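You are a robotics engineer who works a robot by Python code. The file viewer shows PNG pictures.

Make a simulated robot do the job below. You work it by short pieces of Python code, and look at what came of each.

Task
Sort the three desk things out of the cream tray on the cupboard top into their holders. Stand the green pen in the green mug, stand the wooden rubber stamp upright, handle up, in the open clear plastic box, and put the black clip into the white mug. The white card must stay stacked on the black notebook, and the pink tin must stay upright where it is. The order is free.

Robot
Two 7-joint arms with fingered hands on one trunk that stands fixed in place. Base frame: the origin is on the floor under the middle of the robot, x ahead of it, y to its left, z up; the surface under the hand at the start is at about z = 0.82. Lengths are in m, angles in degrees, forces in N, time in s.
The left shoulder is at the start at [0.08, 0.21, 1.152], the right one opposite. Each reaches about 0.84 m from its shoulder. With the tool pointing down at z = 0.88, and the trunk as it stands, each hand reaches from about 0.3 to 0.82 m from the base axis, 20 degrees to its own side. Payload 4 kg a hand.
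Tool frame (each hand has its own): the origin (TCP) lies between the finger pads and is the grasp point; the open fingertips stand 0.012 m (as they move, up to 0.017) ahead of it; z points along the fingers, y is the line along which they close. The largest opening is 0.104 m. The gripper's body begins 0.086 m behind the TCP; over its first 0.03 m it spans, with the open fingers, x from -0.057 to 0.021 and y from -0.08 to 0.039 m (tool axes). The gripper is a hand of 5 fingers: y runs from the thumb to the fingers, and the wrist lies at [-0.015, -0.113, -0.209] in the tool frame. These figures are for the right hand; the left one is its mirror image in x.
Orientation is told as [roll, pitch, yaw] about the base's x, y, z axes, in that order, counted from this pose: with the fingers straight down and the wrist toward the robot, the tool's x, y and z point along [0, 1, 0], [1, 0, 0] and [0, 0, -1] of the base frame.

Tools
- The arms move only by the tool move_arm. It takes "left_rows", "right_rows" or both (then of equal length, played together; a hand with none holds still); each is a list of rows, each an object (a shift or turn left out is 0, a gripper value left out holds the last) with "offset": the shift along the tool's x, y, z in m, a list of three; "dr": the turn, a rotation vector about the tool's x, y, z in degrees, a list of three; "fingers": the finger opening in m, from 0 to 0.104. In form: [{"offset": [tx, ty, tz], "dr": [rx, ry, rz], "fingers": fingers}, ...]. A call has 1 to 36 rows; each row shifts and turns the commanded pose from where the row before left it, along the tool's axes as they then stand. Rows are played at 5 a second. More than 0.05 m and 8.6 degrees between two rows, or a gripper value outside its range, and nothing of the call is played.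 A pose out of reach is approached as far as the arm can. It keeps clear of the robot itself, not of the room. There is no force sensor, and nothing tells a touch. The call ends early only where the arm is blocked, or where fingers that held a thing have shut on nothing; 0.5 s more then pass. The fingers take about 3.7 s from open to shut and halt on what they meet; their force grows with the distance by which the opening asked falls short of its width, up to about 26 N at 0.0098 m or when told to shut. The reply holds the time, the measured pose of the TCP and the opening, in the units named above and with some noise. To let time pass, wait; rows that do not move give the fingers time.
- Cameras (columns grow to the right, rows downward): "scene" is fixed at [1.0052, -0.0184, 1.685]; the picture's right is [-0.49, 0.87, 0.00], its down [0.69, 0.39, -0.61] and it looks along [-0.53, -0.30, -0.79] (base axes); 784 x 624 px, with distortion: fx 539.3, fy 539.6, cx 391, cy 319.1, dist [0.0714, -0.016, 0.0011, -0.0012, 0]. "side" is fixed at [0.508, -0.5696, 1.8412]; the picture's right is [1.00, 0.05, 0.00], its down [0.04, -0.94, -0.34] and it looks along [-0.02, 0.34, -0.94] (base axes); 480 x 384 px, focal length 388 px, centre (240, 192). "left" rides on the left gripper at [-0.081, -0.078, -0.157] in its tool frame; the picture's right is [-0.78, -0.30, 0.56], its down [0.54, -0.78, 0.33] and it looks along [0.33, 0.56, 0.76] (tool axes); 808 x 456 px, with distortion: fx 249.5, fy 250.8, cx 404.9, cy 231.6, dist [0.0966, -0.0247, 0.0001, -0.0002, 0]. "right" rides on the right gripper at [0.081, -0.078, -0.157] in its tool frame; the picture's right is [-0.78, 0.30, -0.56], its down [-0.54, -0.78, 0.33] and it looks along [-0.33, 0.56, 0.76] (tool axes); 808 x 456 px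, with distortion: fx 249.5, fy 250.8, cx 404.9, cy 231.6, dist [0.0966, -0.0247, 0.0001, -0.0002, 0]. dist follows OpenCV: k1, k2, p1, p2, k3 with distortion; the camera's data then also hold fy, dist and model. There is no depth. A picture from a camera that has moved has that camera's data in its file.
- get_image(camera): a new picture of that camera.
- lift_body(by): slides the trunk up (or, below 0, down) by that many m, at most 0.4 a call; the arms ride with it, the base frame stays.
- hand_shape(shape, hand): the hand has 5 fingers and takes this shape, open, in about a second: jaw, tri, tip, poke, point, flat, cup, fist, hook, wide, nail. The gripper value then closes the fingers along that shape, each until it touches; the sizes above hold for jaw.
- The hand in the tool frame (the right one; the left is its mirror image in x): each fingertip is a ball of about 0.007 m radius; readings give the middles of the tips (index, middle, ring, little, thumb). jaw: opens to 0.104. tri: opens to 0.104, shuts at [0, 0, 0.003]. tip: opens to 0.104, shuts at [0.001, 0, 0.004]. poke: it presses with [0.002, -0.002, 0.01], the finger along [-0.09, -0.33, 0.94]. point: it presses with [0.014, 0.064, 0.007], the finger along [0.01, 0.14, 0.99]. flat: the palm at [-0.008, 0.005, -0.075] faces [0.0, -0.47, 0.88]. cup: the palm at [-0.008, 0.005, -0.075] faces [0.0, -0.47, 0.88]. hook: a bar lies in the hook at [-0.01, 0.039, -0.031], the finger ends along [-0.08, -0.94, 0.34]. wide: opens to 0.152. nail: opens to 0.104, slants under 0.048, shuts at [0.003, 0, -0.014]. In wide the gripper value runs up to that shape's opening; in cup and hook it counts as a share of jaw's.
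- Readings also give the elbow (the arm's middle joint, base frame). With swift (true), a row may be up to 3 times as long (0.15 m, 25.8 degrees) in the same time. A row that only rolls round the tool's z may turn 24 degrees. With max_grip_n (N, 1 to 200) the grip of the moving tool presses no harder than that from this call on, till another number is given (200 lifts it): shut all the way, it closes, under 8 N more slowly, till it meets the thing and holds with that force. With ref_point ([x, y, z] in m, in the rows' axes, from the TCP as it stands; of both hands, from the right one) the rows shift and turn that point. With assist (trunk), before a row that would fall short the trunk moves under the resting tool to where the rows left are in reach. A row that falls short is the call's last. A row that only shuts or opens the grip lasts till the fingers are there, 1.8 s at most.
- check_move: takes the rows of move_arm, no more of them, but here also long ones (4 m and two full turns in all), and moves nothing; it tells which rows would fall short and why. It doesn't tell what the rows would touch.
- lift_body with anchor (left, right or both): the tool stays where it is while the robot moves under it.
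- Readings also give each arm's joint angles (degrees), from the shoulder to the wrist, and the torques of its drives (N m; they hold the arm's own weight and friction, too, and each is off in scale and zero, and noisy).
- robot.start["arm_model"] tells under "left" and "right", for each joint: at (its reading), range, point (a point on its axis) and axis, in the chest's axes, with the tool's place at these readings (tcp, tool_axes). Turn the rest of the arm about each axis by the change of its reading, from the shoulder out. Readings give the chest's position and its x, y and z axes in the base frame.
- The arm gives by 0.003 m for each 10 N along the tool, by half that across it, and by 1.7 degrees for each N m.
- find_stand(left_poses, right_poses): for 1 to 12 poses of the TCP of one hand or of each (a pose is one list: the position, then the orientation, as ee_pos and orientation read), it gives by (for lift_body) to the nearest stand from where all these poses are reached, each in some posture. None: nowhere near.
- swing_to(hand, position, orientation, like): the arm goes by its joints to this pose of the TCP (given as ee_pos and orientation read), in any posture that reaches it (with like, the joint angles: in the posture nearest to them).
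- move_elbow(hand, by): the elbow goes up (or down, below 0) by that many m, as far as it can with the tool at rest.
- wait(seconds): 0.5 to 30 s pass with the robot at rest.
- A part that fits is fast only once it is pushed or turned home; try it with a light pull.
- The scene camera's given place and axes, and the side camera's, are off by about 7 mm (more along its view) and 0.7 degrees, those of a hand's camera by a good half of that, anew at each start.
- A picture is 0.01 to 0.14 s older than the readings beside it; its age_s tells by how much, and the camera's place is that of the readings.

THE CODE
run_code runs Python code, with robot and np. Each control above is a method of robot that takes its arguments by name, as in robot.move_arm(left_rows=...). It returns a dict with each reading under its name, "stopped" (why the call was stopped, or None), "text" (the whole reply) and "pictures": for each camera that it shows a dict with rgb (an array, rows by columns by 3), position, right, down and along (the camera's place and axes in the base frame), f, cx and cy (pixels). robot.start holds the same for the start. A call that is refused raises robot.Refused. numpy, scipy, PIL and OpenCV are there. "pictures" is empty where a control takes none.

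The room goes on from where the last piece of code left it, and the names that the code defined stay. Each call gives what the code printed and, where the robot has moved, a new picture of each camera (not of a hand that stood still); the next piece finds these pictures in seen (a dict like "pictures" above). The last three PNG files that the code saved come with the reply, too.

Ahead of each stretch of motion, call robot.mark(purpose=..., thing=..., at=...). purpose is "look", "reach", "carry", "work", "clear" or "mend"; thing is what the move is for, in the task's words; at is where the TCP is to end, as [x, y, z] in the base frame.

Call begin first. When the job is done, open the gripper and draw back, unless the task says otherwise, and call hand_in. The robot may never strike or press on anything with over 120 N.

Request:
begin()

```text
The code runs in /workdir/runs/start0.
time: 0.0
left_ee_pos: [0.5971, -0.0251, 1.2032]
left_orientation: [0.1, 0.1, 0.2]
left_opening: 0.1035
left_shape: jaw
left_fingertips: [[-0.0059, 0.0586, 0.0032], [0.0109, 0.0596, 0.0034], [0.0281, 0.06, -0.0001], [0.0436, 0.0569, -0.019], [0.0001, -0.0591, 0.0018]]
left_joint angles: [-24.2, 95.2, -8.7, 50.1, -7.2, -111.5, 21.4]
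left_joint torques: [0.38, 13.5, 0.72, 2.65, -0.33, 0.62, 0.0]
left_elbow: [0.3553, 0.0884, 1.1598]
right_ee_pos: [0.3391, -0.3904, 1.1281]
right_orientation: [-0.1, 0.1, 0.0]
right_opening: 0.1036
right_shape: jaw
right_fingertips: [[0.0059, 0.0585, 0.0033], [-0.0114, 0.0587, 0.004], [-0.0286, 0.0592, 0.0002], [-0.043, 0.057, -0.0197], [-0.0005, -0.0589, 0.0016]]
right_joint angles: [84.5, 80.1, -29.3, 111.5, 87.5, -115.3, 16.9]
right_joint torques: [-0.31, 10.79, 3.11, -1.18, -0.2, 0.89, -0.02]
right_elbow: [0.0965, -0.5023, 1.0831]
trunk travel left (down, up): [-0.527, 0.313]
chest position: [0.0024, -0.0014, 1.151]
chest axes: [[1.0, 0.0004, -0.0024], [-0.0004, 1.0, 0.0017], [0.0024, -0.0017, 1.0]]
at 0 s; pictures: scene, right, left, side
```

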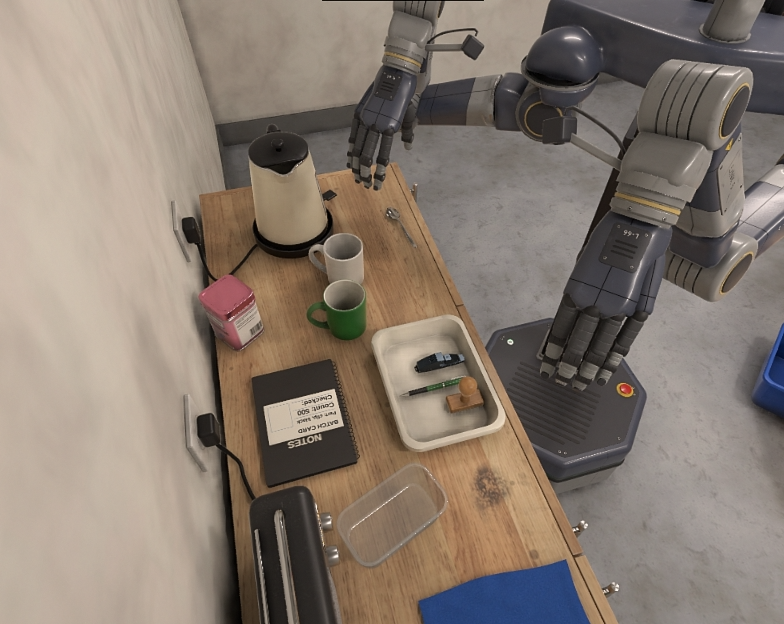

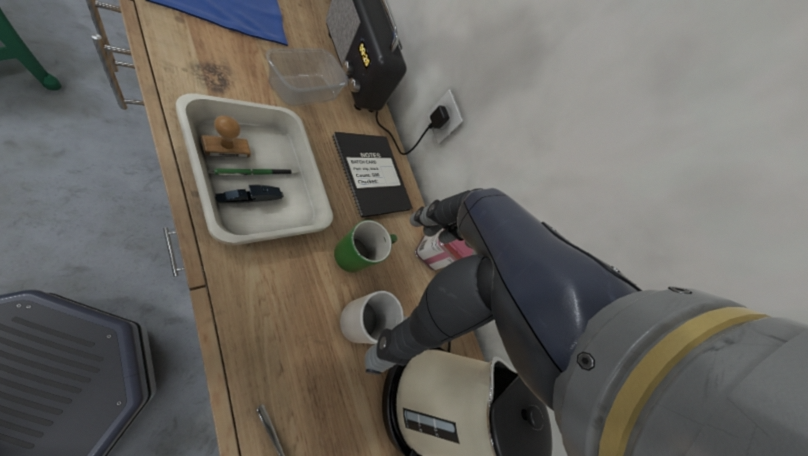

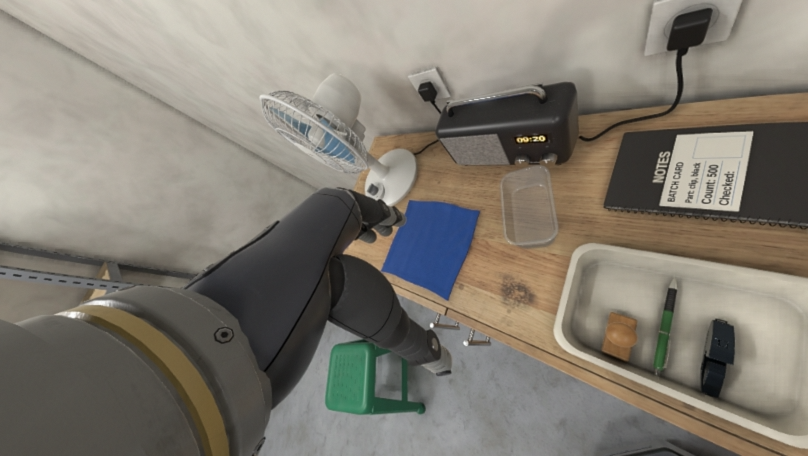

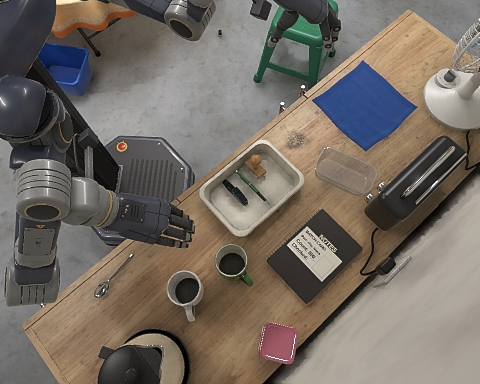

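```python
import cv2, json
from PIL import Image
S=robot.start
print(S.keys())
for k,v in S['pictures'].items():
    print(k,{a:(b if a!='rgb' else b.shape) for a,b in v.items()})
print(json.dumps(S['arm_model'],default=str))
P0=S['pictures']
def crop(p,x0,y0,x1,y1,s,name,grid=10):
    im=p['rgb'][y0:y1,x0:x1]
    im=cv2.resize(im,None,fx=s,fy=s,interpolation=cv2.INTER_CUBIC).copy()
    if grid:
        for x in range((x0//grid+1)*grid,x1,grid):
            X=int((x-x0+0.5)*s); cv2.line(im,(X,0),(X,8),(255,255,0),1)
            if x%(2*grid)==0: cv2.putText(im,str(x),(X-12,20),0,0.4,(255,255,0),1)
        for y in range((y0//grid+1)*grid,y1,grid):
            Y=int((y-y0+0.5)*s); cv2.line(im,(0,Y),(8,Y),(255,255,0),1)
            if y%(2*grid)==0: cv2.putText(im,str(y),(10,Y+4),0,0.4,(255,255,0),1)
    Image.fromarray(im).save(name)
crop(P0['scene'],360,300,520,460,6,'a.png')
crop(P0['left'],560,240,808,440,5,'b.png')
crop(P0['right'],170,80,350,250,6,'c.png')
```

```text
dict_keys(['stopped', 'text', 'time', 'left_ee_pos', 'left_orientation', 'left_opening', 'left_shape', 'left_fingertips', 'left_joint angles', 'left_joint torques', 'left_elbow', 'right_ee_pos', 'right_orientation', 'right_opening', 'right_shape', 'right_fingertips', 'right_joint angles', 'right_joint torques', 'right_elbow', 'trunk travel left (down, up)', 'chest position', 'chest axes', 'pictures', 'arm_model'])
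scene {'position': array([ 1.0052, -0.0184,  1.685 ]), 'right': array([-0.4904,  0.8715,  0.    ]), 'down': array([ 0.6894,  0.3879, -0.6117]), 'along': array([-0.5331, -0.3   , -0.7911]), 'f': 539.3, 'cx': 391.0, 'cy': 319.1, 'fy': 539.6, 'dist': array([ 0.0714, -0.016 ,  0.0011, -0.0012,  0.    ]), 'model': 'radial', 'age_s': 0.034, 'rgb': (624, 784, 3)}
right {'position': array([ 0.2611, -0.3098,  1.2855]), 'right': array([ 0.2963, -0.7763,  0.5565]), 'down': array([-0.7766, -0.5349, -0.3327]), 'along': array([ 0.5559, -0.3336, -0.7614]), 'f': 249.5, 'cx': 404.9, 'cy': 231.6, 'fy': 250.8, 'dist': array([ 0.0966, -0.0247,  0.0001, -0.0002,  0.    ]), 'model': 'radial', 'age_s': 0.027, 'rgb': (456, 808, 3)}
left {'position': array([ 0.5215, -0.1046,  1.3608]), 'right': array([-0.294 , -0.7756, -0.5586]), 'down': array([-0.7783,  0.5335, -0.3312]), 'along': array([ 0.5548,  0.3374, -0.7605]), 'f': 249.5, 'cx': 404.9, 'cy': 231.6, 'fy': 250.8, 'dist': array([ 0.0966, -0.0247,  0.0001, -0.0002,  0.    ]), 'model': 'radial', 'age_s': 0.035, 'rgb': (456, 808, 3)}
side {'position': array([ 0.508 , -0.5696,  1.8412]), 'right': array([0.9989, 0.0476, 0.    ]), 'down': array([ 0.0448, -0.9402, -0.3378]), 'along': array([-0.0161,  0.3374, -0.9412]), 'f': 388.5, 'cx': 240.0, 'cy': 192.0, 'age_s': 0.022, 'rgb': (384, 480, 3)}
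{"left": {"at": [-24.22, 95.22, -8.7, 50.15, -7.2, -111.46, 21.41], "range": [[-107.0, 107.0], [-66.0, 124.0], [-147.0, 147.0], [2.0, 147.0], [-164.0, 164.0], [-115.0, 115.0], [-172.0, 172.0]], "point": [[0.0771, 0.212, 0.0699], [0.0772, 0.2119, -0.0001], [0.159, 0.1752, 0.0084], [0.3526, 0.0914, 0.0084], [0.3818, 0.064, 0.0979], [0.4776, -0.005, 0.2643], [0.5199, -0.005, 0.2085]], "axis": [[-0.0024, 0.0017, 1.0], [-0.4102, -0.912, 0.0005], [-0.908, 0.4083, -0.0938], [-0.3926, -0.9074, -0.15], [-0.4695, 0.3379, -0.8157], [-0.2903, -0.9316, -0.2189], [-0.6043, 0.0011, 0.7968]], "slides": [false, false, false, false, false, false, false], "tcp": [0.5917, -0.0203, 0.0554], "tool_axes": [[-0.0006, 1.0, -0.0018], [1.0, 0.0006, 0.0031], [0.0031, -0.0018, -1.0]]}, "right": {"at": [84.53, 80.15, -29.3, 111.46, 87.46, -115.32, 16.92], "range": [[-107.0, 107.0], [-66.0, 124.0], [-147.0, 147.0], [2.0, 147.0], [-164.0, 164.0], [-115.0, 115.0], [-172.0, 172.0]], "point": [[0.0771, -0.2079, 0.0706], [0.0772, -0.2081, 0.0006], [0.0857, -0.2964, -0.0146], [0.0955, -0.5004, -0.0674], [0.1314, -0.4559, 0.0123], [0.2192, -0.4018, 0.1884], [0.2615, -0.4019, 0.1326]], "axis": [[0.0024, -0.0017, -1.0], [-0.9954, -0.0953, -0.0022], [0.0943, -0.9811, -0.1693], [-0.8613, -0.1656, 0.4803], [0.4302, 0.2654, 0.8629], [0.232, -0.9562, 0.1784], [0.6047, -0.0019, -0.7964]], "slides": [false, false, false, false, false, false, false], "tcp": [0.3334, -0.3873, -0.0205], "tool_axes": [[-0.0002, 1.0, -0.0025], [1.0, 0.0002, 0.0036], [0.0036, -0.0025, -1.0]]}}
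at 0 s; pictures: a.png, b.png, c.png
```

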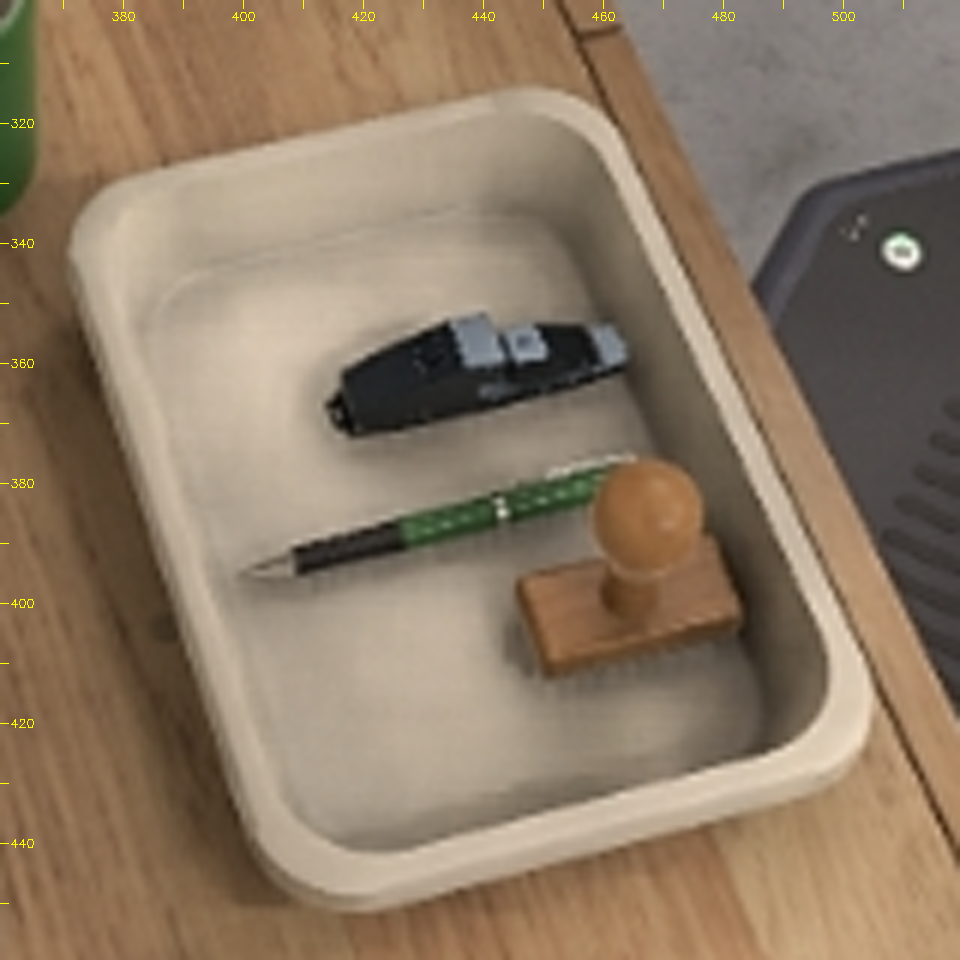

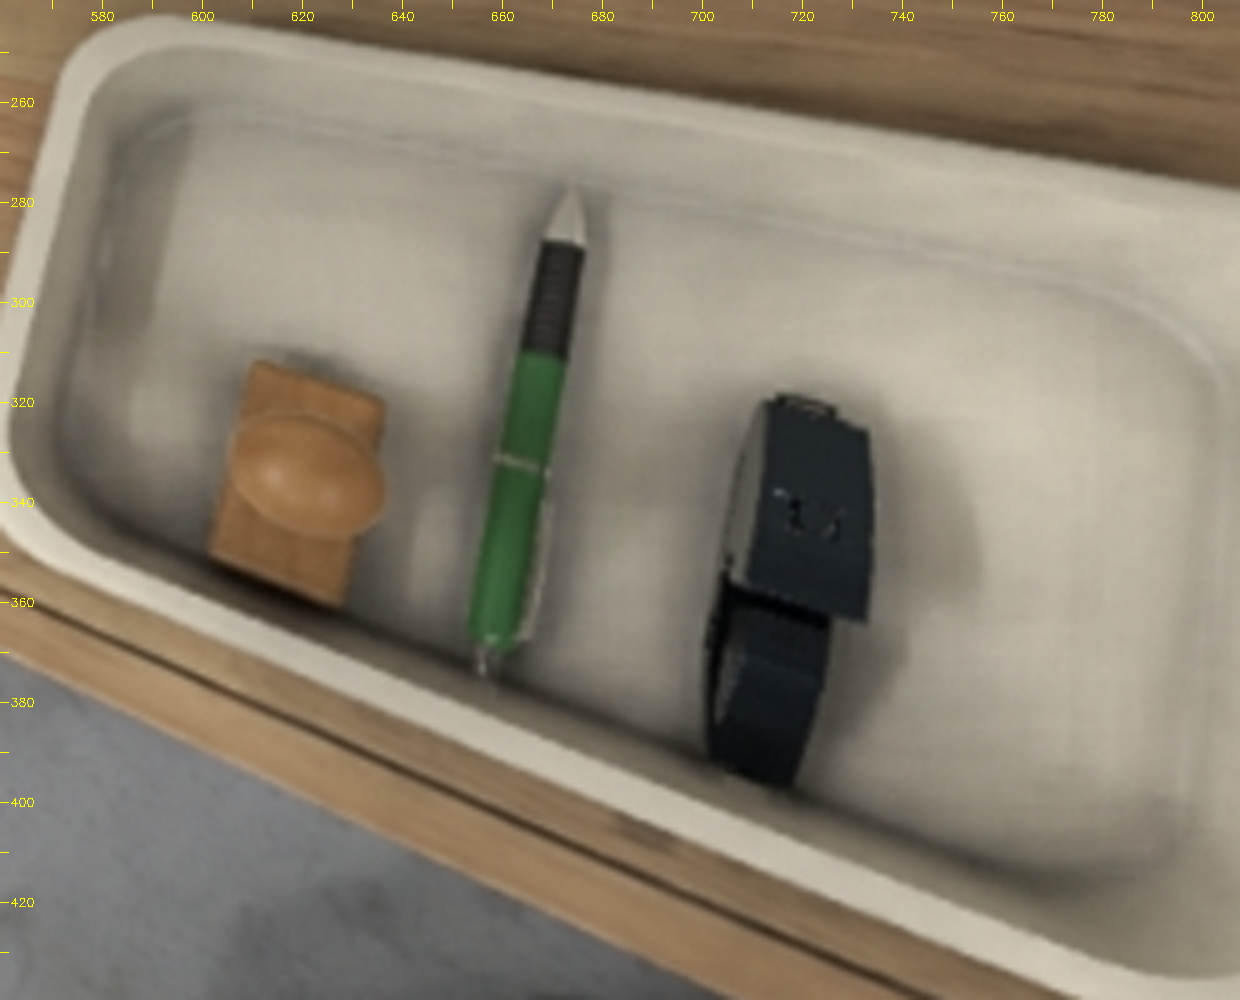

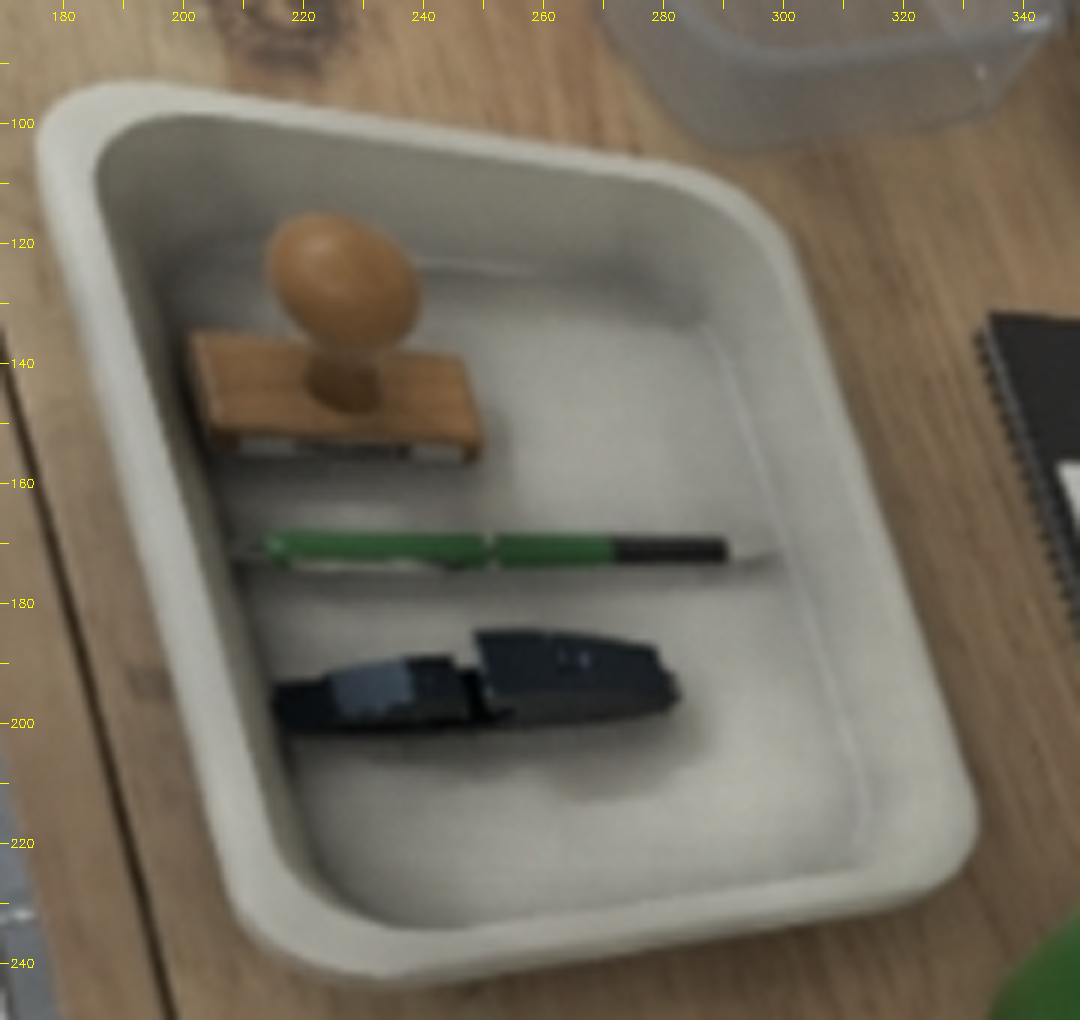

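```python
def avg(cam,n=6):
    ps=[]
    for i in range(n):
        r=robot.get_image(camera=cam); ps.append(r['pictures'][cam])
    p=dict(ps[-1]); p['rgb']=np.mean([q['rgb'].astype(float) for q in ps],0).round().astype(np.uint8)
    for k in ['position','right','down','along']: p[k]=np.mean([q[k] for q in ps],0)
    return p,r
A={}
for c in ['scene','side','left','right']:
    A[c],r=avg(c)
print(r['text'])
crop(A['side'],150,120,390,330,5,'a.png')
crop(A['scene'],280,215,400,355,7,'b.png')
crop(A['right'],320,205,420,360,7,'c.png')
```

```text
taken
at 0 s; pictures: a.png, b.png, c.png
```

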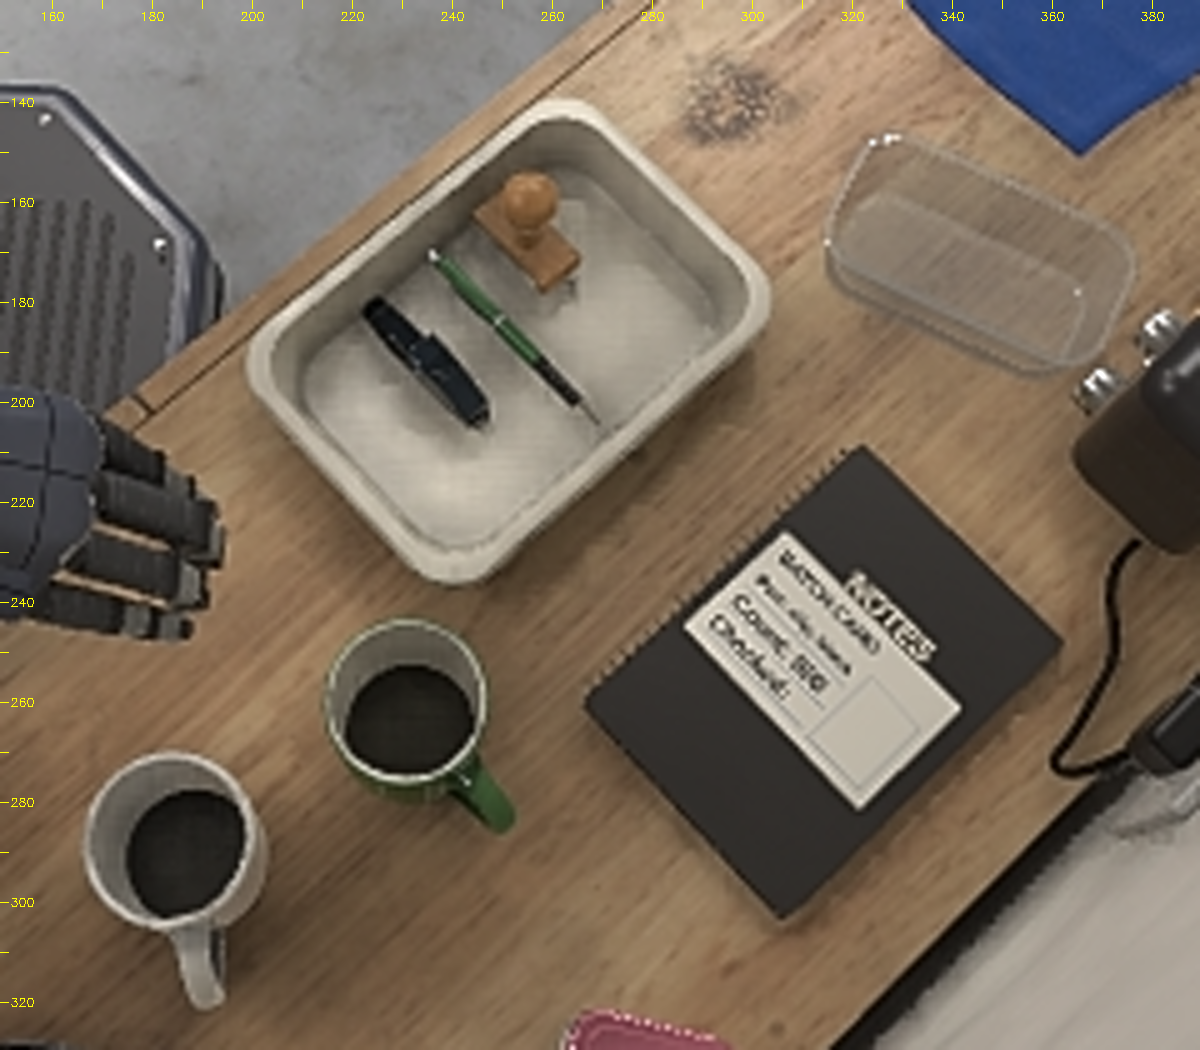

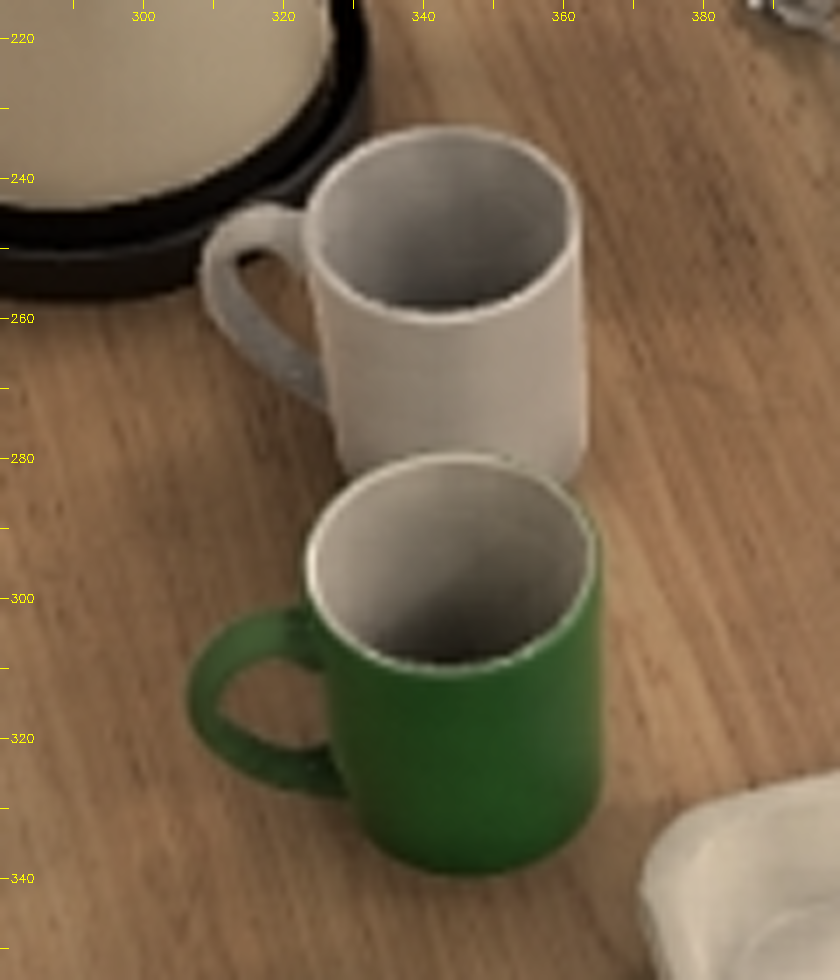

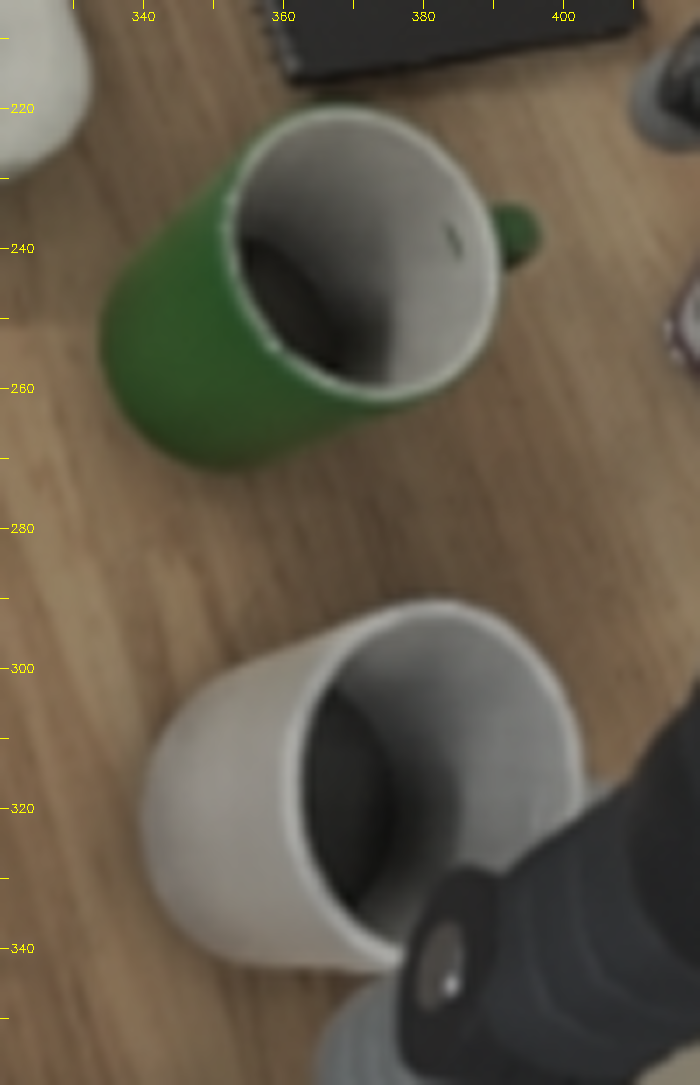

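```python
crop(A['scene'],240,345,460,580,5,'a.png')
crop(A['left'],490,110,808,260,4,'b.png')
crop(A['right'],255,35,425,225,6,'c.png')
```

```text
at 0 s; pictures: a.png, b.png, c.png
```

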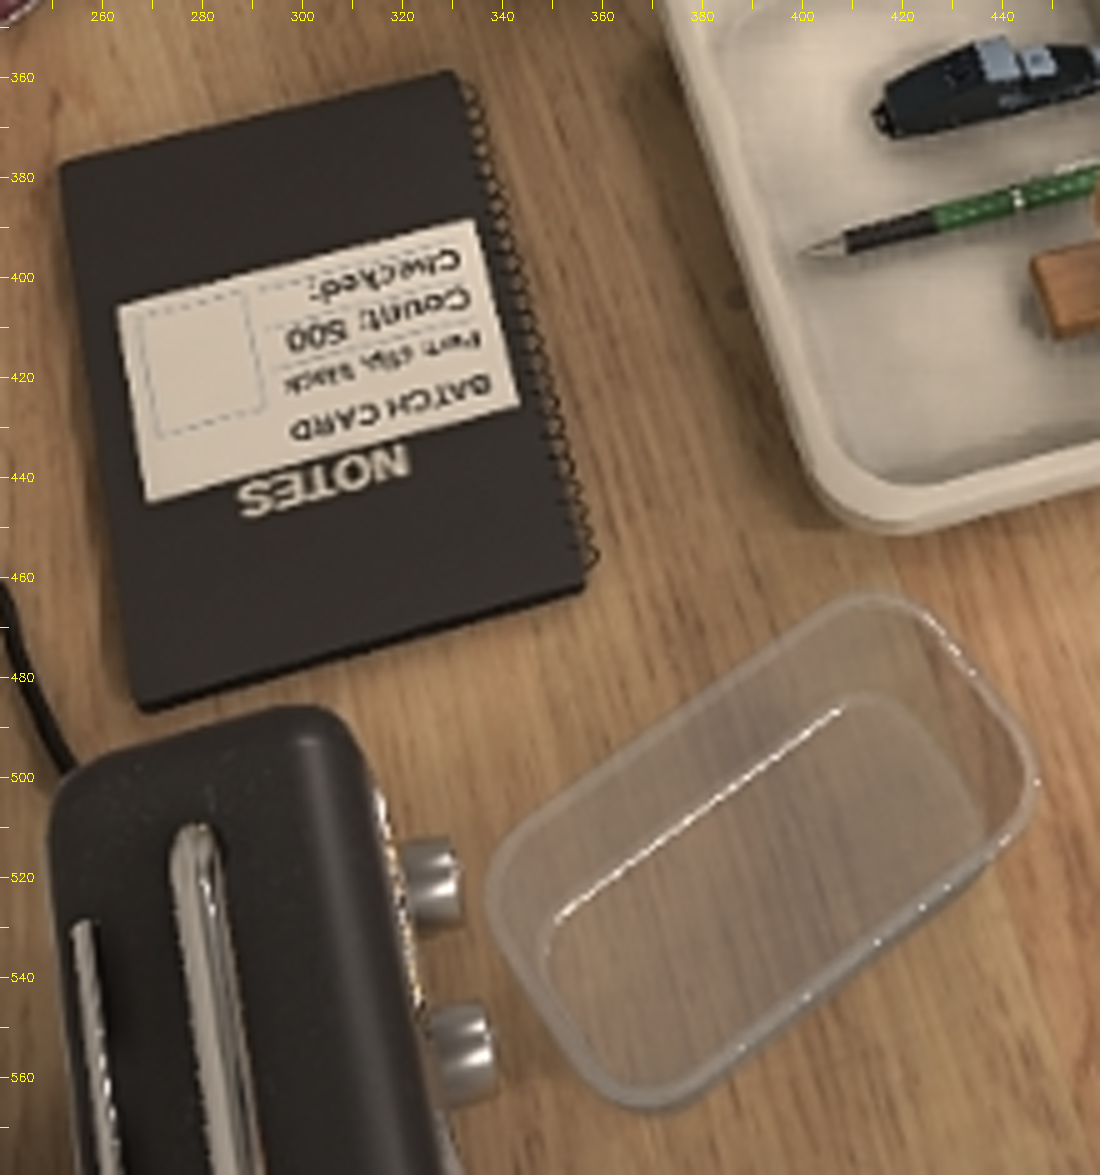

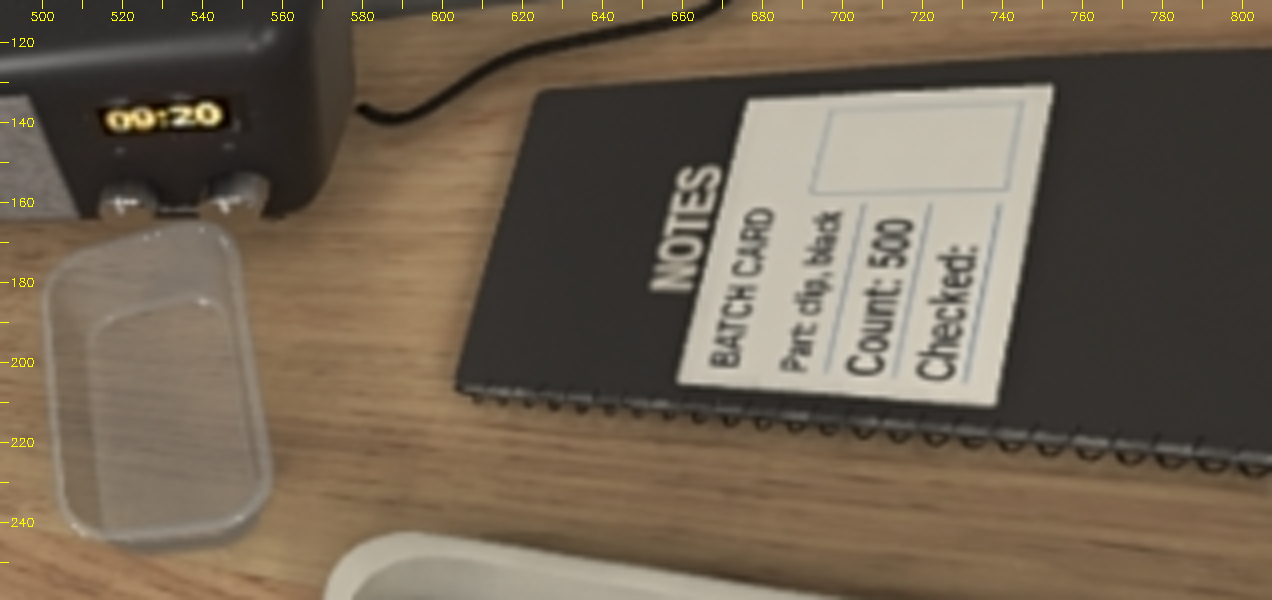

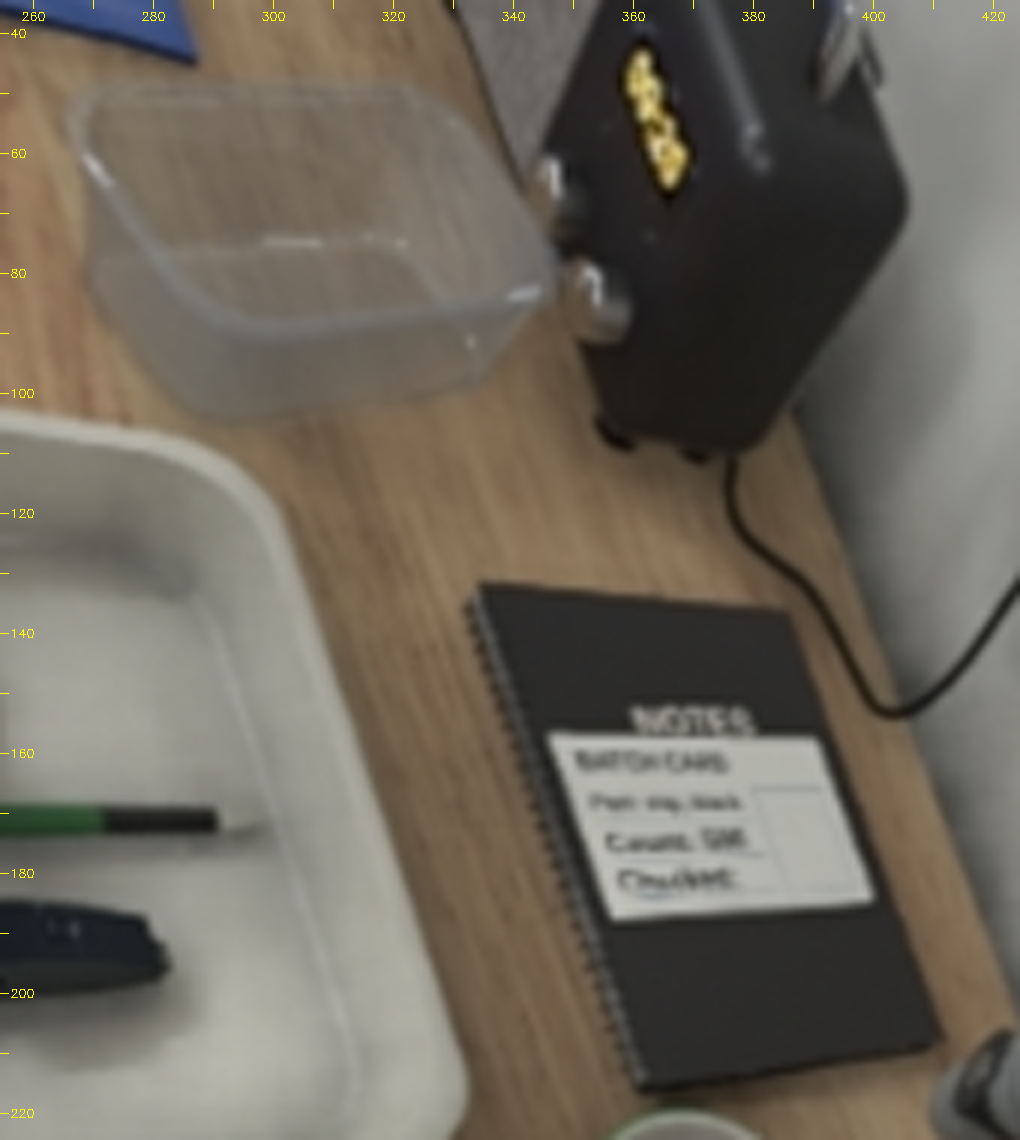

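```python
from scipy.spatial.transform import Rotation as Rot
from scipy.optimize import least_squares
np.set_printoptions(precision=4,suppress=True,linewidth=160)
def camR(p):
    R=np.array([p['right'],p['down'],p['along']]).T
    u,s,vt=np.linalg.svd(R); return u@vt
def Kd(p):
    return np.array([[p['f'],0,p['cx']],[0,p.get('fy',p['f']),p['cy']],[0,0,1.]]), np.array(p.get('dist',np.zeros(5)),float)
COR={c:np.zeros(6) for c in ['scene','side','left','right']}
def pose(p,c,cor=None):
    d=(cor or COR)[c]; R=camR(p)
    return np.array(p['position'])+R@d[:3], R@Rot.from_rotvec(d[3:]).as_matrix()
def proj(p,c,X,cor=None):
    t,R=pose(p,c,cor); X=np.atleast_2d(X); q=(X-t)@R
    x=q[:,0]/q[:,2]; y=q[:,1]/q[:,2]; K,d=Kd(p); r2=x*x+y*y
    f=1+d[0]*r2+d[1]*r2*r2
    xd=x*f+2*d[2]*x*y+d[3]*(r2+2*x*x); yd=y*f+d[2]*(r2+2*y*y)+2*d[3]*x*y
    return np.c_[K[0,0]*xd+K[0,2],K[1,1]*yd+K[1,2]]
def ray(p,c,uv):
    t,R=pose(p,c); K,d=Kd(p)
    n=cv2.undistortPointsIter(np.array([[uv]],float),K,d,None,None,(3,100,1e-9))[0,0]
    v=R@np.array([n[0],n[1],1]); return t,v/np.linalg.norm(v)
def onz(p,c,uv,z):
    t,v=ray(p,c,uv); return t+v*(z-t[2])/v[2]
def tri(obs):
    M=np.zeros((3,3));b=np.zeros(3)
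    for p,c,uv in obs:
        t,v=ray(p,c,uv); Q=np.eye(3)-np.outer(v,v); M+=Q;b+=Q@t
    return np.linalg.solve(M,b)
def U(x0,y0,s): return lambda X,Y:(x0+X/s-0.5,y0+Y/s-0.5)
sc1=U(240,345,5); l1=U(490,110,4); r1=U(255,35,6); sd=U(150,120,5)
sc2=U(360,300,6); l2=U(560,240,5); r2=U(170,80,6); sc3=U(280,215,7); r3=U(320,205,7)
def O(scene=None,left=None,right=None,side=None):
    return [(A[c],c,uv) for c,uv in dict(scene=scene,left=left,right=right,side=side).items() if uv is not None]
OBS={
'cTL':O(sc1(520,403),l1(677,383),r1(548,732),sd(785,532)),
'cTR':O(sc1(147,502),l1(748,99),r1(819,738),sd(961,708)),
'cBR':O(sc1(117,306),l1(1053,85),r1(875,902),sd(859,809)),
'cBL':O(sc1(473,219),l1(997,405),r1(612,920),sd(684,626)),
'pen_bs':O(sc2(295,561),l2(563,241),r2(727,550),sd(578,403)),
'pen_gb':O(sc2(403,533),l2(545,352),r2(612,550),sd(538,362)),
'pen_ring':O(sc2(502,510),l2(521,463),r2(490,549),sd(499,321)),
'pen_end':O(None,l2(491,645),r2(268,548),sd(437,260)),
'pen_tip':O(sc2(238,574),l2(574,186),r2(778,552),sd(599,425)),
'ball':O(sc2(648,515),l2(307,474),r2(343,281),sd(530,198)),
'sA':O(sc2(518,578),l2(386,402),r2(482,435),sd(543,285)),
'sB':O(sc2(547,665),l2(254,361),r2(463,357),sd(580,257)),
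'sC':O(sc2(743,615),l2(208,553),r2(190,333)),
'sD':O(sc2(712,535),l2(343,605),r2(213,427),sd(475,212)),
'cloth':O((419,600),(480,211),r1(197,64),sd(1081,156)),
'gm':O(sc3(452,563),None,r3(361,253),sd(406,699)),
'wm':O(sc3(442,224),None,r3(435,783),sd(170,841)),
}
def bundle(OBS,verbose=True):
    global COR
    names=list(OBS); cams=list(COR)
    x0=np.r_[np.concatenate([COR[c] for c in cams]),np.concatenate([tri(OBS[n]) for n in names])]
    def res(x):
        cor={c:x[6*i:6*i+6] for i,c in enumerate(cams)}; r=[]
        for c in cams:
            k=1 if c in('scene','side') else 0.55
            r+=list(cor[c]/(k*np.array([.004,.004,.006,.007,.007,.007])))
        for j,n in enumerate(names):
            X=x[24+3*j:27+3*j]
            for p,c,uv in OBS[n]: r+=list((proj(p,c,X,cor)[0]-uv)/0.6)
        return np.array(r)
    s=least_squares(res,x0,loss='soft_l1',f_scale=2)
    COR={c:s.x[6*i:6*i+6] for i,c in enumerate(cams)}
    PT={n:s.x[24+3*j:27+3*j] for j,n in enumerate(names)}
    cov=np.linalg.inv(s.jac.T@s.jac)
    if verbose:
        for c in cams: print(c,COR[c][:3]*1000,np.degrees(COR[c][3:]))
        for j,n in enumerate(names): print(n,PT[n],np.sqrt(np.diag(cov))[24+3*j:27+3*j],[round(float(np.linalg.norm(proj(p,c,PT[n])[0]-uv)),1) for p,c,uv in OBS[n]])
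    return PT
PT=bundle(OBS)
```

```text
scene [-1.9327  1.7755  5.7173] [-0.2926 -0.0285  0.3828]
side [0.0272 2.8619 0.8409] [-0.4575 -0.0166 -0.1627]
left [-0.9292 -1.5209 -2.0612] [ 0.1292  0.0157 -0.1703]
right [-1.9872  0.2277 -2.1296] [-0.0185 -0.2961 -0.0934]
cTL [ 0.6748 -0.3025  0.8217] [0.0029 0.0024 0.0046] [0.3, 0.2, 0.4, 0.5]
cTR [ 0.766  -0.3938  0.8225] [0.0033 0.0026 0.0047] [0.1, 0.2, 0.3, 0.1]
cBR [ 0.7114 -0.4484  0.8207] [0.0031 0.0028 0.0047] [0.3, 0.2, 0.1, 0.2]
cBL [ 0.6204 -0.3578  0.8203] [0.0027 0.0024 0.0047] [0.1, 0.1, 0.1, 0.2]
pen_bs [ 0.5622 -0.235   0.8169] [0.0025 0.0023 0.0047] [0.2, 0.3, 0.2, 0.3]
pen_gb [ 0.5383 -0.2115  0.8175] [0.0024 0.0023 0.0047] [0.7, 0.4, 0.1, 0.2]
pen_ring [ 0.5159 -0.1883  0.817 ] [0.0024 0.0023 0.0047] [0.5, 0.1, 0.3, 0.1]
pen_end [ 0.4799 -0.1527  0.8173] [0.0023 0.0023 0.0048] [0.1, 0.2, 0.4]
pen_tip [ 0.574  -0.2472  0.8161] [0.0025 0.0023 0.0047] [0.5, 0.4, 0.5, 0.3]
ball [ 0.5288 -0.1392  0.8743] [0.0023 0.0022 0.0042] [0.3, 0.1, 0.0, 0.3]
sA [ 0.5398 -0.1708  0.8291] [0.0024 0.0023 0.0046] [0.6, 0.3, 0.4, 0.2]
sB [ 0.5609 -0.1515  0.8258] [0.0025 0.0023 0.0046] [0.2, 0.5, 0.4, 0.5]
sC [ 0.5188 -0.1077  0.8266] [0.0024 0.0024 0.0046] [0.3, 0.4, 0.2]
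sD [ 0.4979 -0.1277  0.827 ] [0.0024 0.0023 0.0046] [0.5, 0.5, 0.1, 0.5]
cloth [ 0.8484 -0.067   0.8122] [0.0036 0.0027 0.0049] [0.5, 0.5, 0.1, 0.5]
gm [ 0.4785 -0.4178  0.9019] [0.0024 0.0025 0.0042] [0.3, 0.1, 0.3]
wm [ 0.3706 -0.4896  0.9002] [0.0023 0.0028 0.0045] [0.0, 0.2, 0.3]
at 0 s; pictures: none, as the robot has not moved
```

```python
R0=np.array([[0,1,0],[1,0,0],[0,0,-1.]]).T
def ori2R(o): return Rot.from_euler('xyz',o,degrees=True).as_matrix()@R0
def R2ori(R): return Rot.from_matrix(R@R0.T).as_euler('xyz',degrees=True)
def tips(st,h): return np.array(st[h+'_ee_pos'])+np.array(st[h+'_fingertips'])@ori2R(st[h+'_orientation']).T
def cropm(p,c,x0,y0,x1,y1,s,name,pts=None,lines=None,rad=None):
    crop(p,x0,y0,x1,y1,s,name)
    im=np.array(Image.open(name))
    f=lambda X:((proj(p,c,X)+0.5-[x0,y0])*s)
    if pts is not None:
        for X,q in zip(np.atleast_2d(pts),f(pts)):
            cv2.circle(im,tuple(int(v) for v in q),2,(255,0,0),-1)
            if rad:
                t,R=pose(p,c); v=X-t; v/=np.linalg.norm(v); a=np.cross(v,[0.3,0.2,1]);a/=np.linalg.norm(a);b=np.cross(v,a)
                th=np.linspace(0,2*np.pi,30); cv2.polylines(im,[f(X+rad*(np.outer(np.cos(th),a)+np.outer(np.sin(th),b))).round().astype(np.int32)],False,(255,0,0),1)
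    for L in (lines or []):
        cv2.polylines(im,[f(np.array(L)).round().astype(np.int32)],False,(0,255,255),1)
    Image.fromarray(im).save(name); return im
a=cropm(A['scene'],'scene',520,290,650,410,5,'a.png',tips(S,'left'),rad=.007)
b=cropm(A['scene'],'scene',320,90,450,210,5,'a.png',tips(S,'right'),rad=.007)
Image.fromarray(np.hstack([a,b])).save('a.png')
a=cropm(A['left'],'left',330,180,470,390,4,'b.png',tips(S,'left'),rad=.007)
b=cropm(A['right'],'right',340,180,480,390,4,'b.png',tips(S,'right'),rad=.007)
Image.fromarray(np.hstack([a,b])).save('b.png')
a=cropm(A['side'],'side',260,0,360,80,6,'c.png',tips(S,'left'),rad=.007)
b=cropm(A['side'],'side',110,185,210,265,6,'c.png',tips(S,'right'),rad=.007)
Image.fromarray(np.hstack([a,b])).save('c.png')
```

```text
at 0 s; pictures: a.png, b.png, c.png
```

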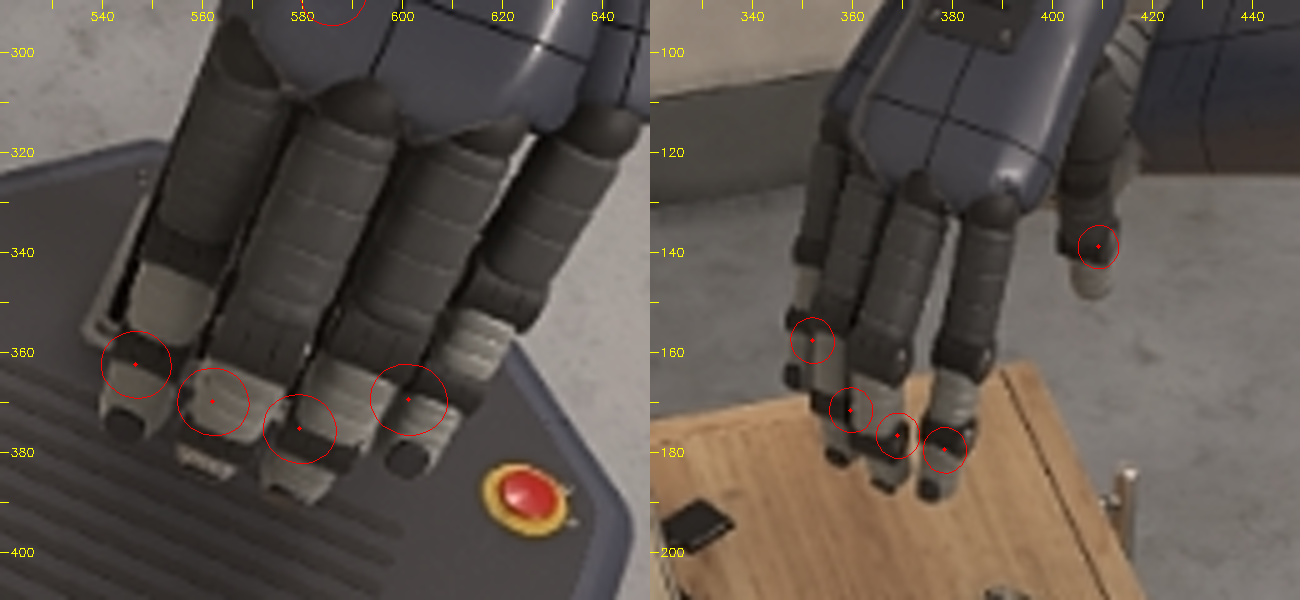

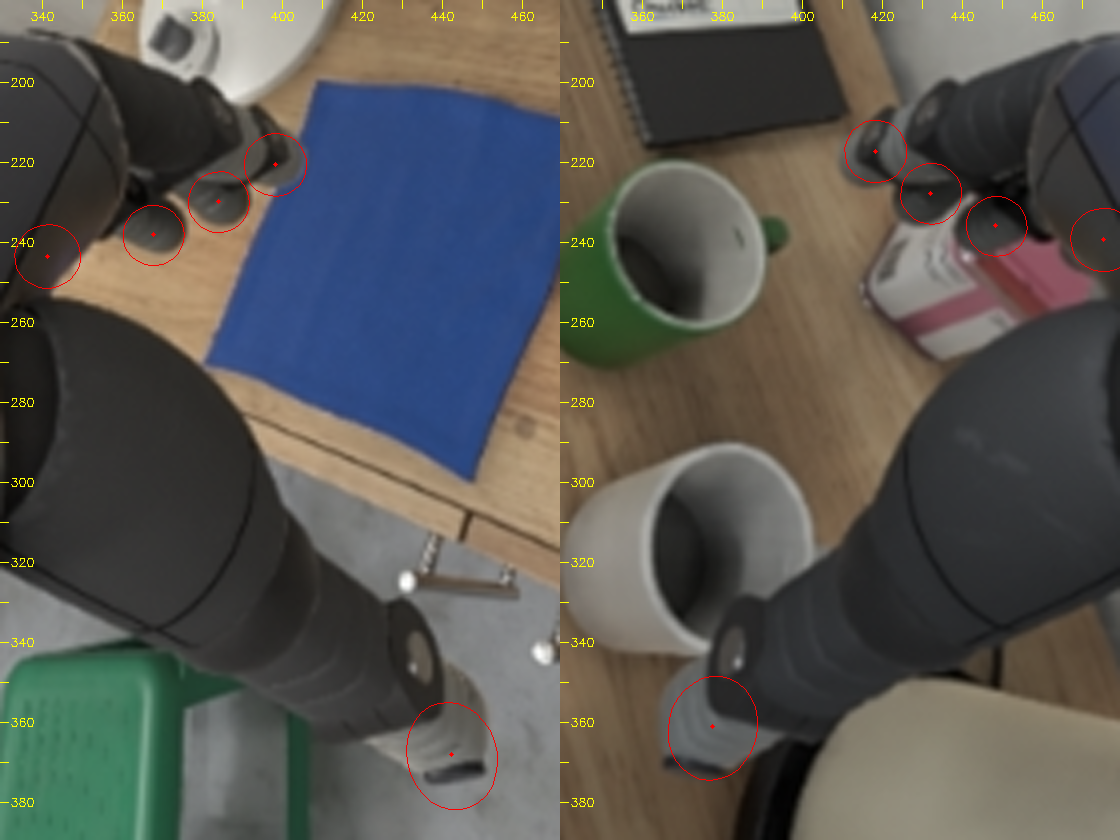

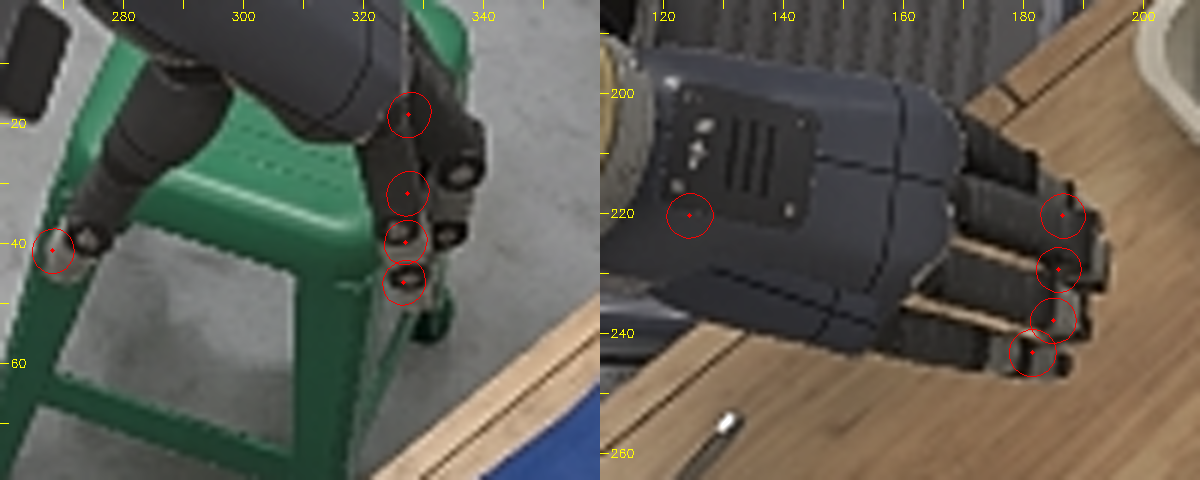

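```python
tl=tips(S,'left'); tr=tips(S,'right')
u1=U(520,290,5);u2=U(320,90,5);u3=U(260,0,6);u4=U(330,180,4);u5=U(340,180,4)
KN=[(A['scene'],'scene',u1(131,408),tl[0],2),(A['scene'],'scene',u1(208,447),tl[1],2),(A['scene'],'scene',u1(296,472),tl[2],2),(A['scene'],'scene',u1(413,447),tl[3],2),
(A['scene'],'scene',u2(286,480),tr[0],1.5),(A['scene'],'scene',u2(238,472),tr[1],1.5),(A['scene'],'scene',u2(193,447),tr[2],1.5),(A['scene'],'scene',u2(149,372),tr[3],1.5),(A['scene'],'scene',u2(442,277),tr[4],1.5),
(A['side'],'side',u3(58,262),tl[4],1.2),(A['side'],'side',u3(410,295),tl[0],1.5),
(A['left'],'left',u4(219,197),tl[1],1.5),(A['left'],'left',u4(154,226),tl[2],1.5),(A['left'],'left',u4(450,745),tl[4],2),
(A['right'],'right',u5(365,196),tr[1],1.5),(A['right'],'right',u5(431,226),tr[2],1.5),(A['right'],'right',u5(143,742),tr[4],2)]
def bundle(OBS,KN,verbose=True):
    global COR
    names=list(OBS); cams=list(COR)
    x0=np.r_[np.concatenate([COR[c] for c in cams]),np.concatenate([tri(OBS[n]) for n in names])]
    def res(x):
        cor={c:x[6*i:6*i+6] for i,c in enumerate(cams)}; r=[]
        for c in cams:
            k=1 if c in('scene','side') else 0.55
            r+=list(cor[c]/(k*np.array([.005,.005,.008,.008,.008,.008])))
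        for j,n in enumerate(names):
            X=x[24+3*j:27+3*j]
            for p,c,uv in OBS[n]: r+=list((proj(p,c,X,cor)[0]-uv)/0.45)
        for p,c,uv,X,sg in KN: r+=list((proj(p,c,X,cor)[0]-uv)/sg)
        zs=[x[24+3*names.index(n)+2] for n in ['cTL','cTR','cBR','cBL']]
        r+=list((np.array(zs)-np.mean(zs))/0.0005)
        return np.array(r)
    s=least_squares(res,x0,loss='soft_l1',f_scale=2)
    COR={c:s.x[6*i:6*i+6] for i,c in enumerate(cams)}
    PT={n:s.x[24+3*j:27+3*j] for j,n in enumerate(names)}
    cov=np.linalg.inv(s.jac.T@s.jac)
    if verbose:
        for c in cams: print(c,COR[c][:3]*1000,np.degrees(COR[c][3:]))
        for j,n in enumerate(names): print(n,PT[n],np.sqrt(np.diag(cov))[24+3*j:27+3*j],[round(float(np.linalg.norm(proj(p,c,PT[n])[0]-uv)),1) for p,c,uv in OBS[n]])
        print([(c,(proj(p,c,X)[0]-uv).round(1).tolist()) for p,c,uv,X,sg in KN])
    return PT
PT=bundle(OBS,KN)
```

```text
scene [-1.3077 -4.5665 11.2849] [-0.0827  0.1165  0.409 ]
side [-0.6403  0.3457  3.5705] [-0.3661 -0.2239  0.0116]
left [-1.893  -1.1107 -7.0455] [ 0.0436  0.2689 -0.134 ]
right [-0.274  -1.6486 -6.7269] [-0.064  -0.3022 -0.0409]
cTL [ 0.6676 -0.302   0.8336] [0.0013 0.0012 0.0022] [0.4, 0.2, 0.6, 0.4]
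cTR [ 0.7574 -0.3922  0.8337] [0.0015 0.0014 0.0022] [0.1, 0.1, 0.6, 0.1]
cBR [ 0.7034 -0.4456  0.8334] [0.0014 0.0015 0.0022] [0.3, 0.3, 0.2, 0.2]
cBL [ 0.6138 -0.3561  0.8334] [0.0012 0.0012 0.0022] [0.2, 0.1, 0.3, 0.2]
pen_bs [ 0.5566 -0.2351  0.8296] [0.0012 0.001  0.0023] [0.2, 0.3, 0.2, 0.3]
pen_gb [ 0.5331 -0.212   0.8302] [0.0011 0.001  0.0023] [0.8, 0.4, 0.2, 0.2]
pen_ring [ 0.5111 -0.1892  0.8298] [0.0011 0.001  0.0023] [0.6, 0.1, 0.3, 0.1]
pen_end [ 0.4756 -0.1541  0.8302] [0.0012 0.001  0.0024] [0.1, 0.2, 0.4]
pen_tip [ 0.5682 -0.2472  0.8288] [0.0012 0.0011 0.0023] [0.5, 0.4, 0.6, 0.3]
ball [ 0.524  -0.1407  0.886 ] [0.001  0.0009 0.002 ] [0.2, 0.1, 0.1, 0.4]
sA [ 0.5346 -0.1719  0.8416] [0.0011 0.001  0.0023] [0.6, 0.3, 0.3, 0.2]
sB [ 0.5555 -0.1529  0.8383] [0.0012 0.001  0.0022] [0.2, 0.4, 0.5, 0.5]
sC [ 0.5141 -0.1097  0.839 ] [0.0012 0.001  0.0023] [0.3, 0.4, 0.3]
sD [ 0.4934 -0.1294  0.8396] [0.0011 0.001  0.0023] [0.6, 0.5, 0.0, 0.5]
cloth [ 0.8392 -0.0699  0.8238] [0.0017 0.0013 0.0027] [0.4, 0.6, 0.1, 0.4]
gm [ 0.474  -0.4152  0.9135] [0.0011 0.0012 0.002 ] [0.4, 0.3, 0.2]
wm [ 0.3676 -0.4856  0.9124] [0.0012 0.0015 0.0022] [0.3, 0.2, 0.3]
[('scene', [0.5, -0.3]), ('scene', [0.7, -0.5]), ('scene', [0.6, 0.1]), ('scene', [-0.8, -0.6]), ('scene', [-0.2, -0.8]), ('scene', [0.0, -2.1]), ('scene', [-0.4, -2.2]), ('scene', [0.7, -1.1]), ('scene', [-0.5, -1.1]), ('side', [0.5, -0.5]), ('side', [0.6, -1.0]), ('left', [0.2, 0.4]), ('left', [0.5, 1.3]), ('left', [-0.5, -3.3]), ('right', [-0.9, 1.2]), ('right', [-1.3, 1.6]), ('right', [0.8, -4.9])]
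at 0 s; pictures: none, as the robot has not moved
```

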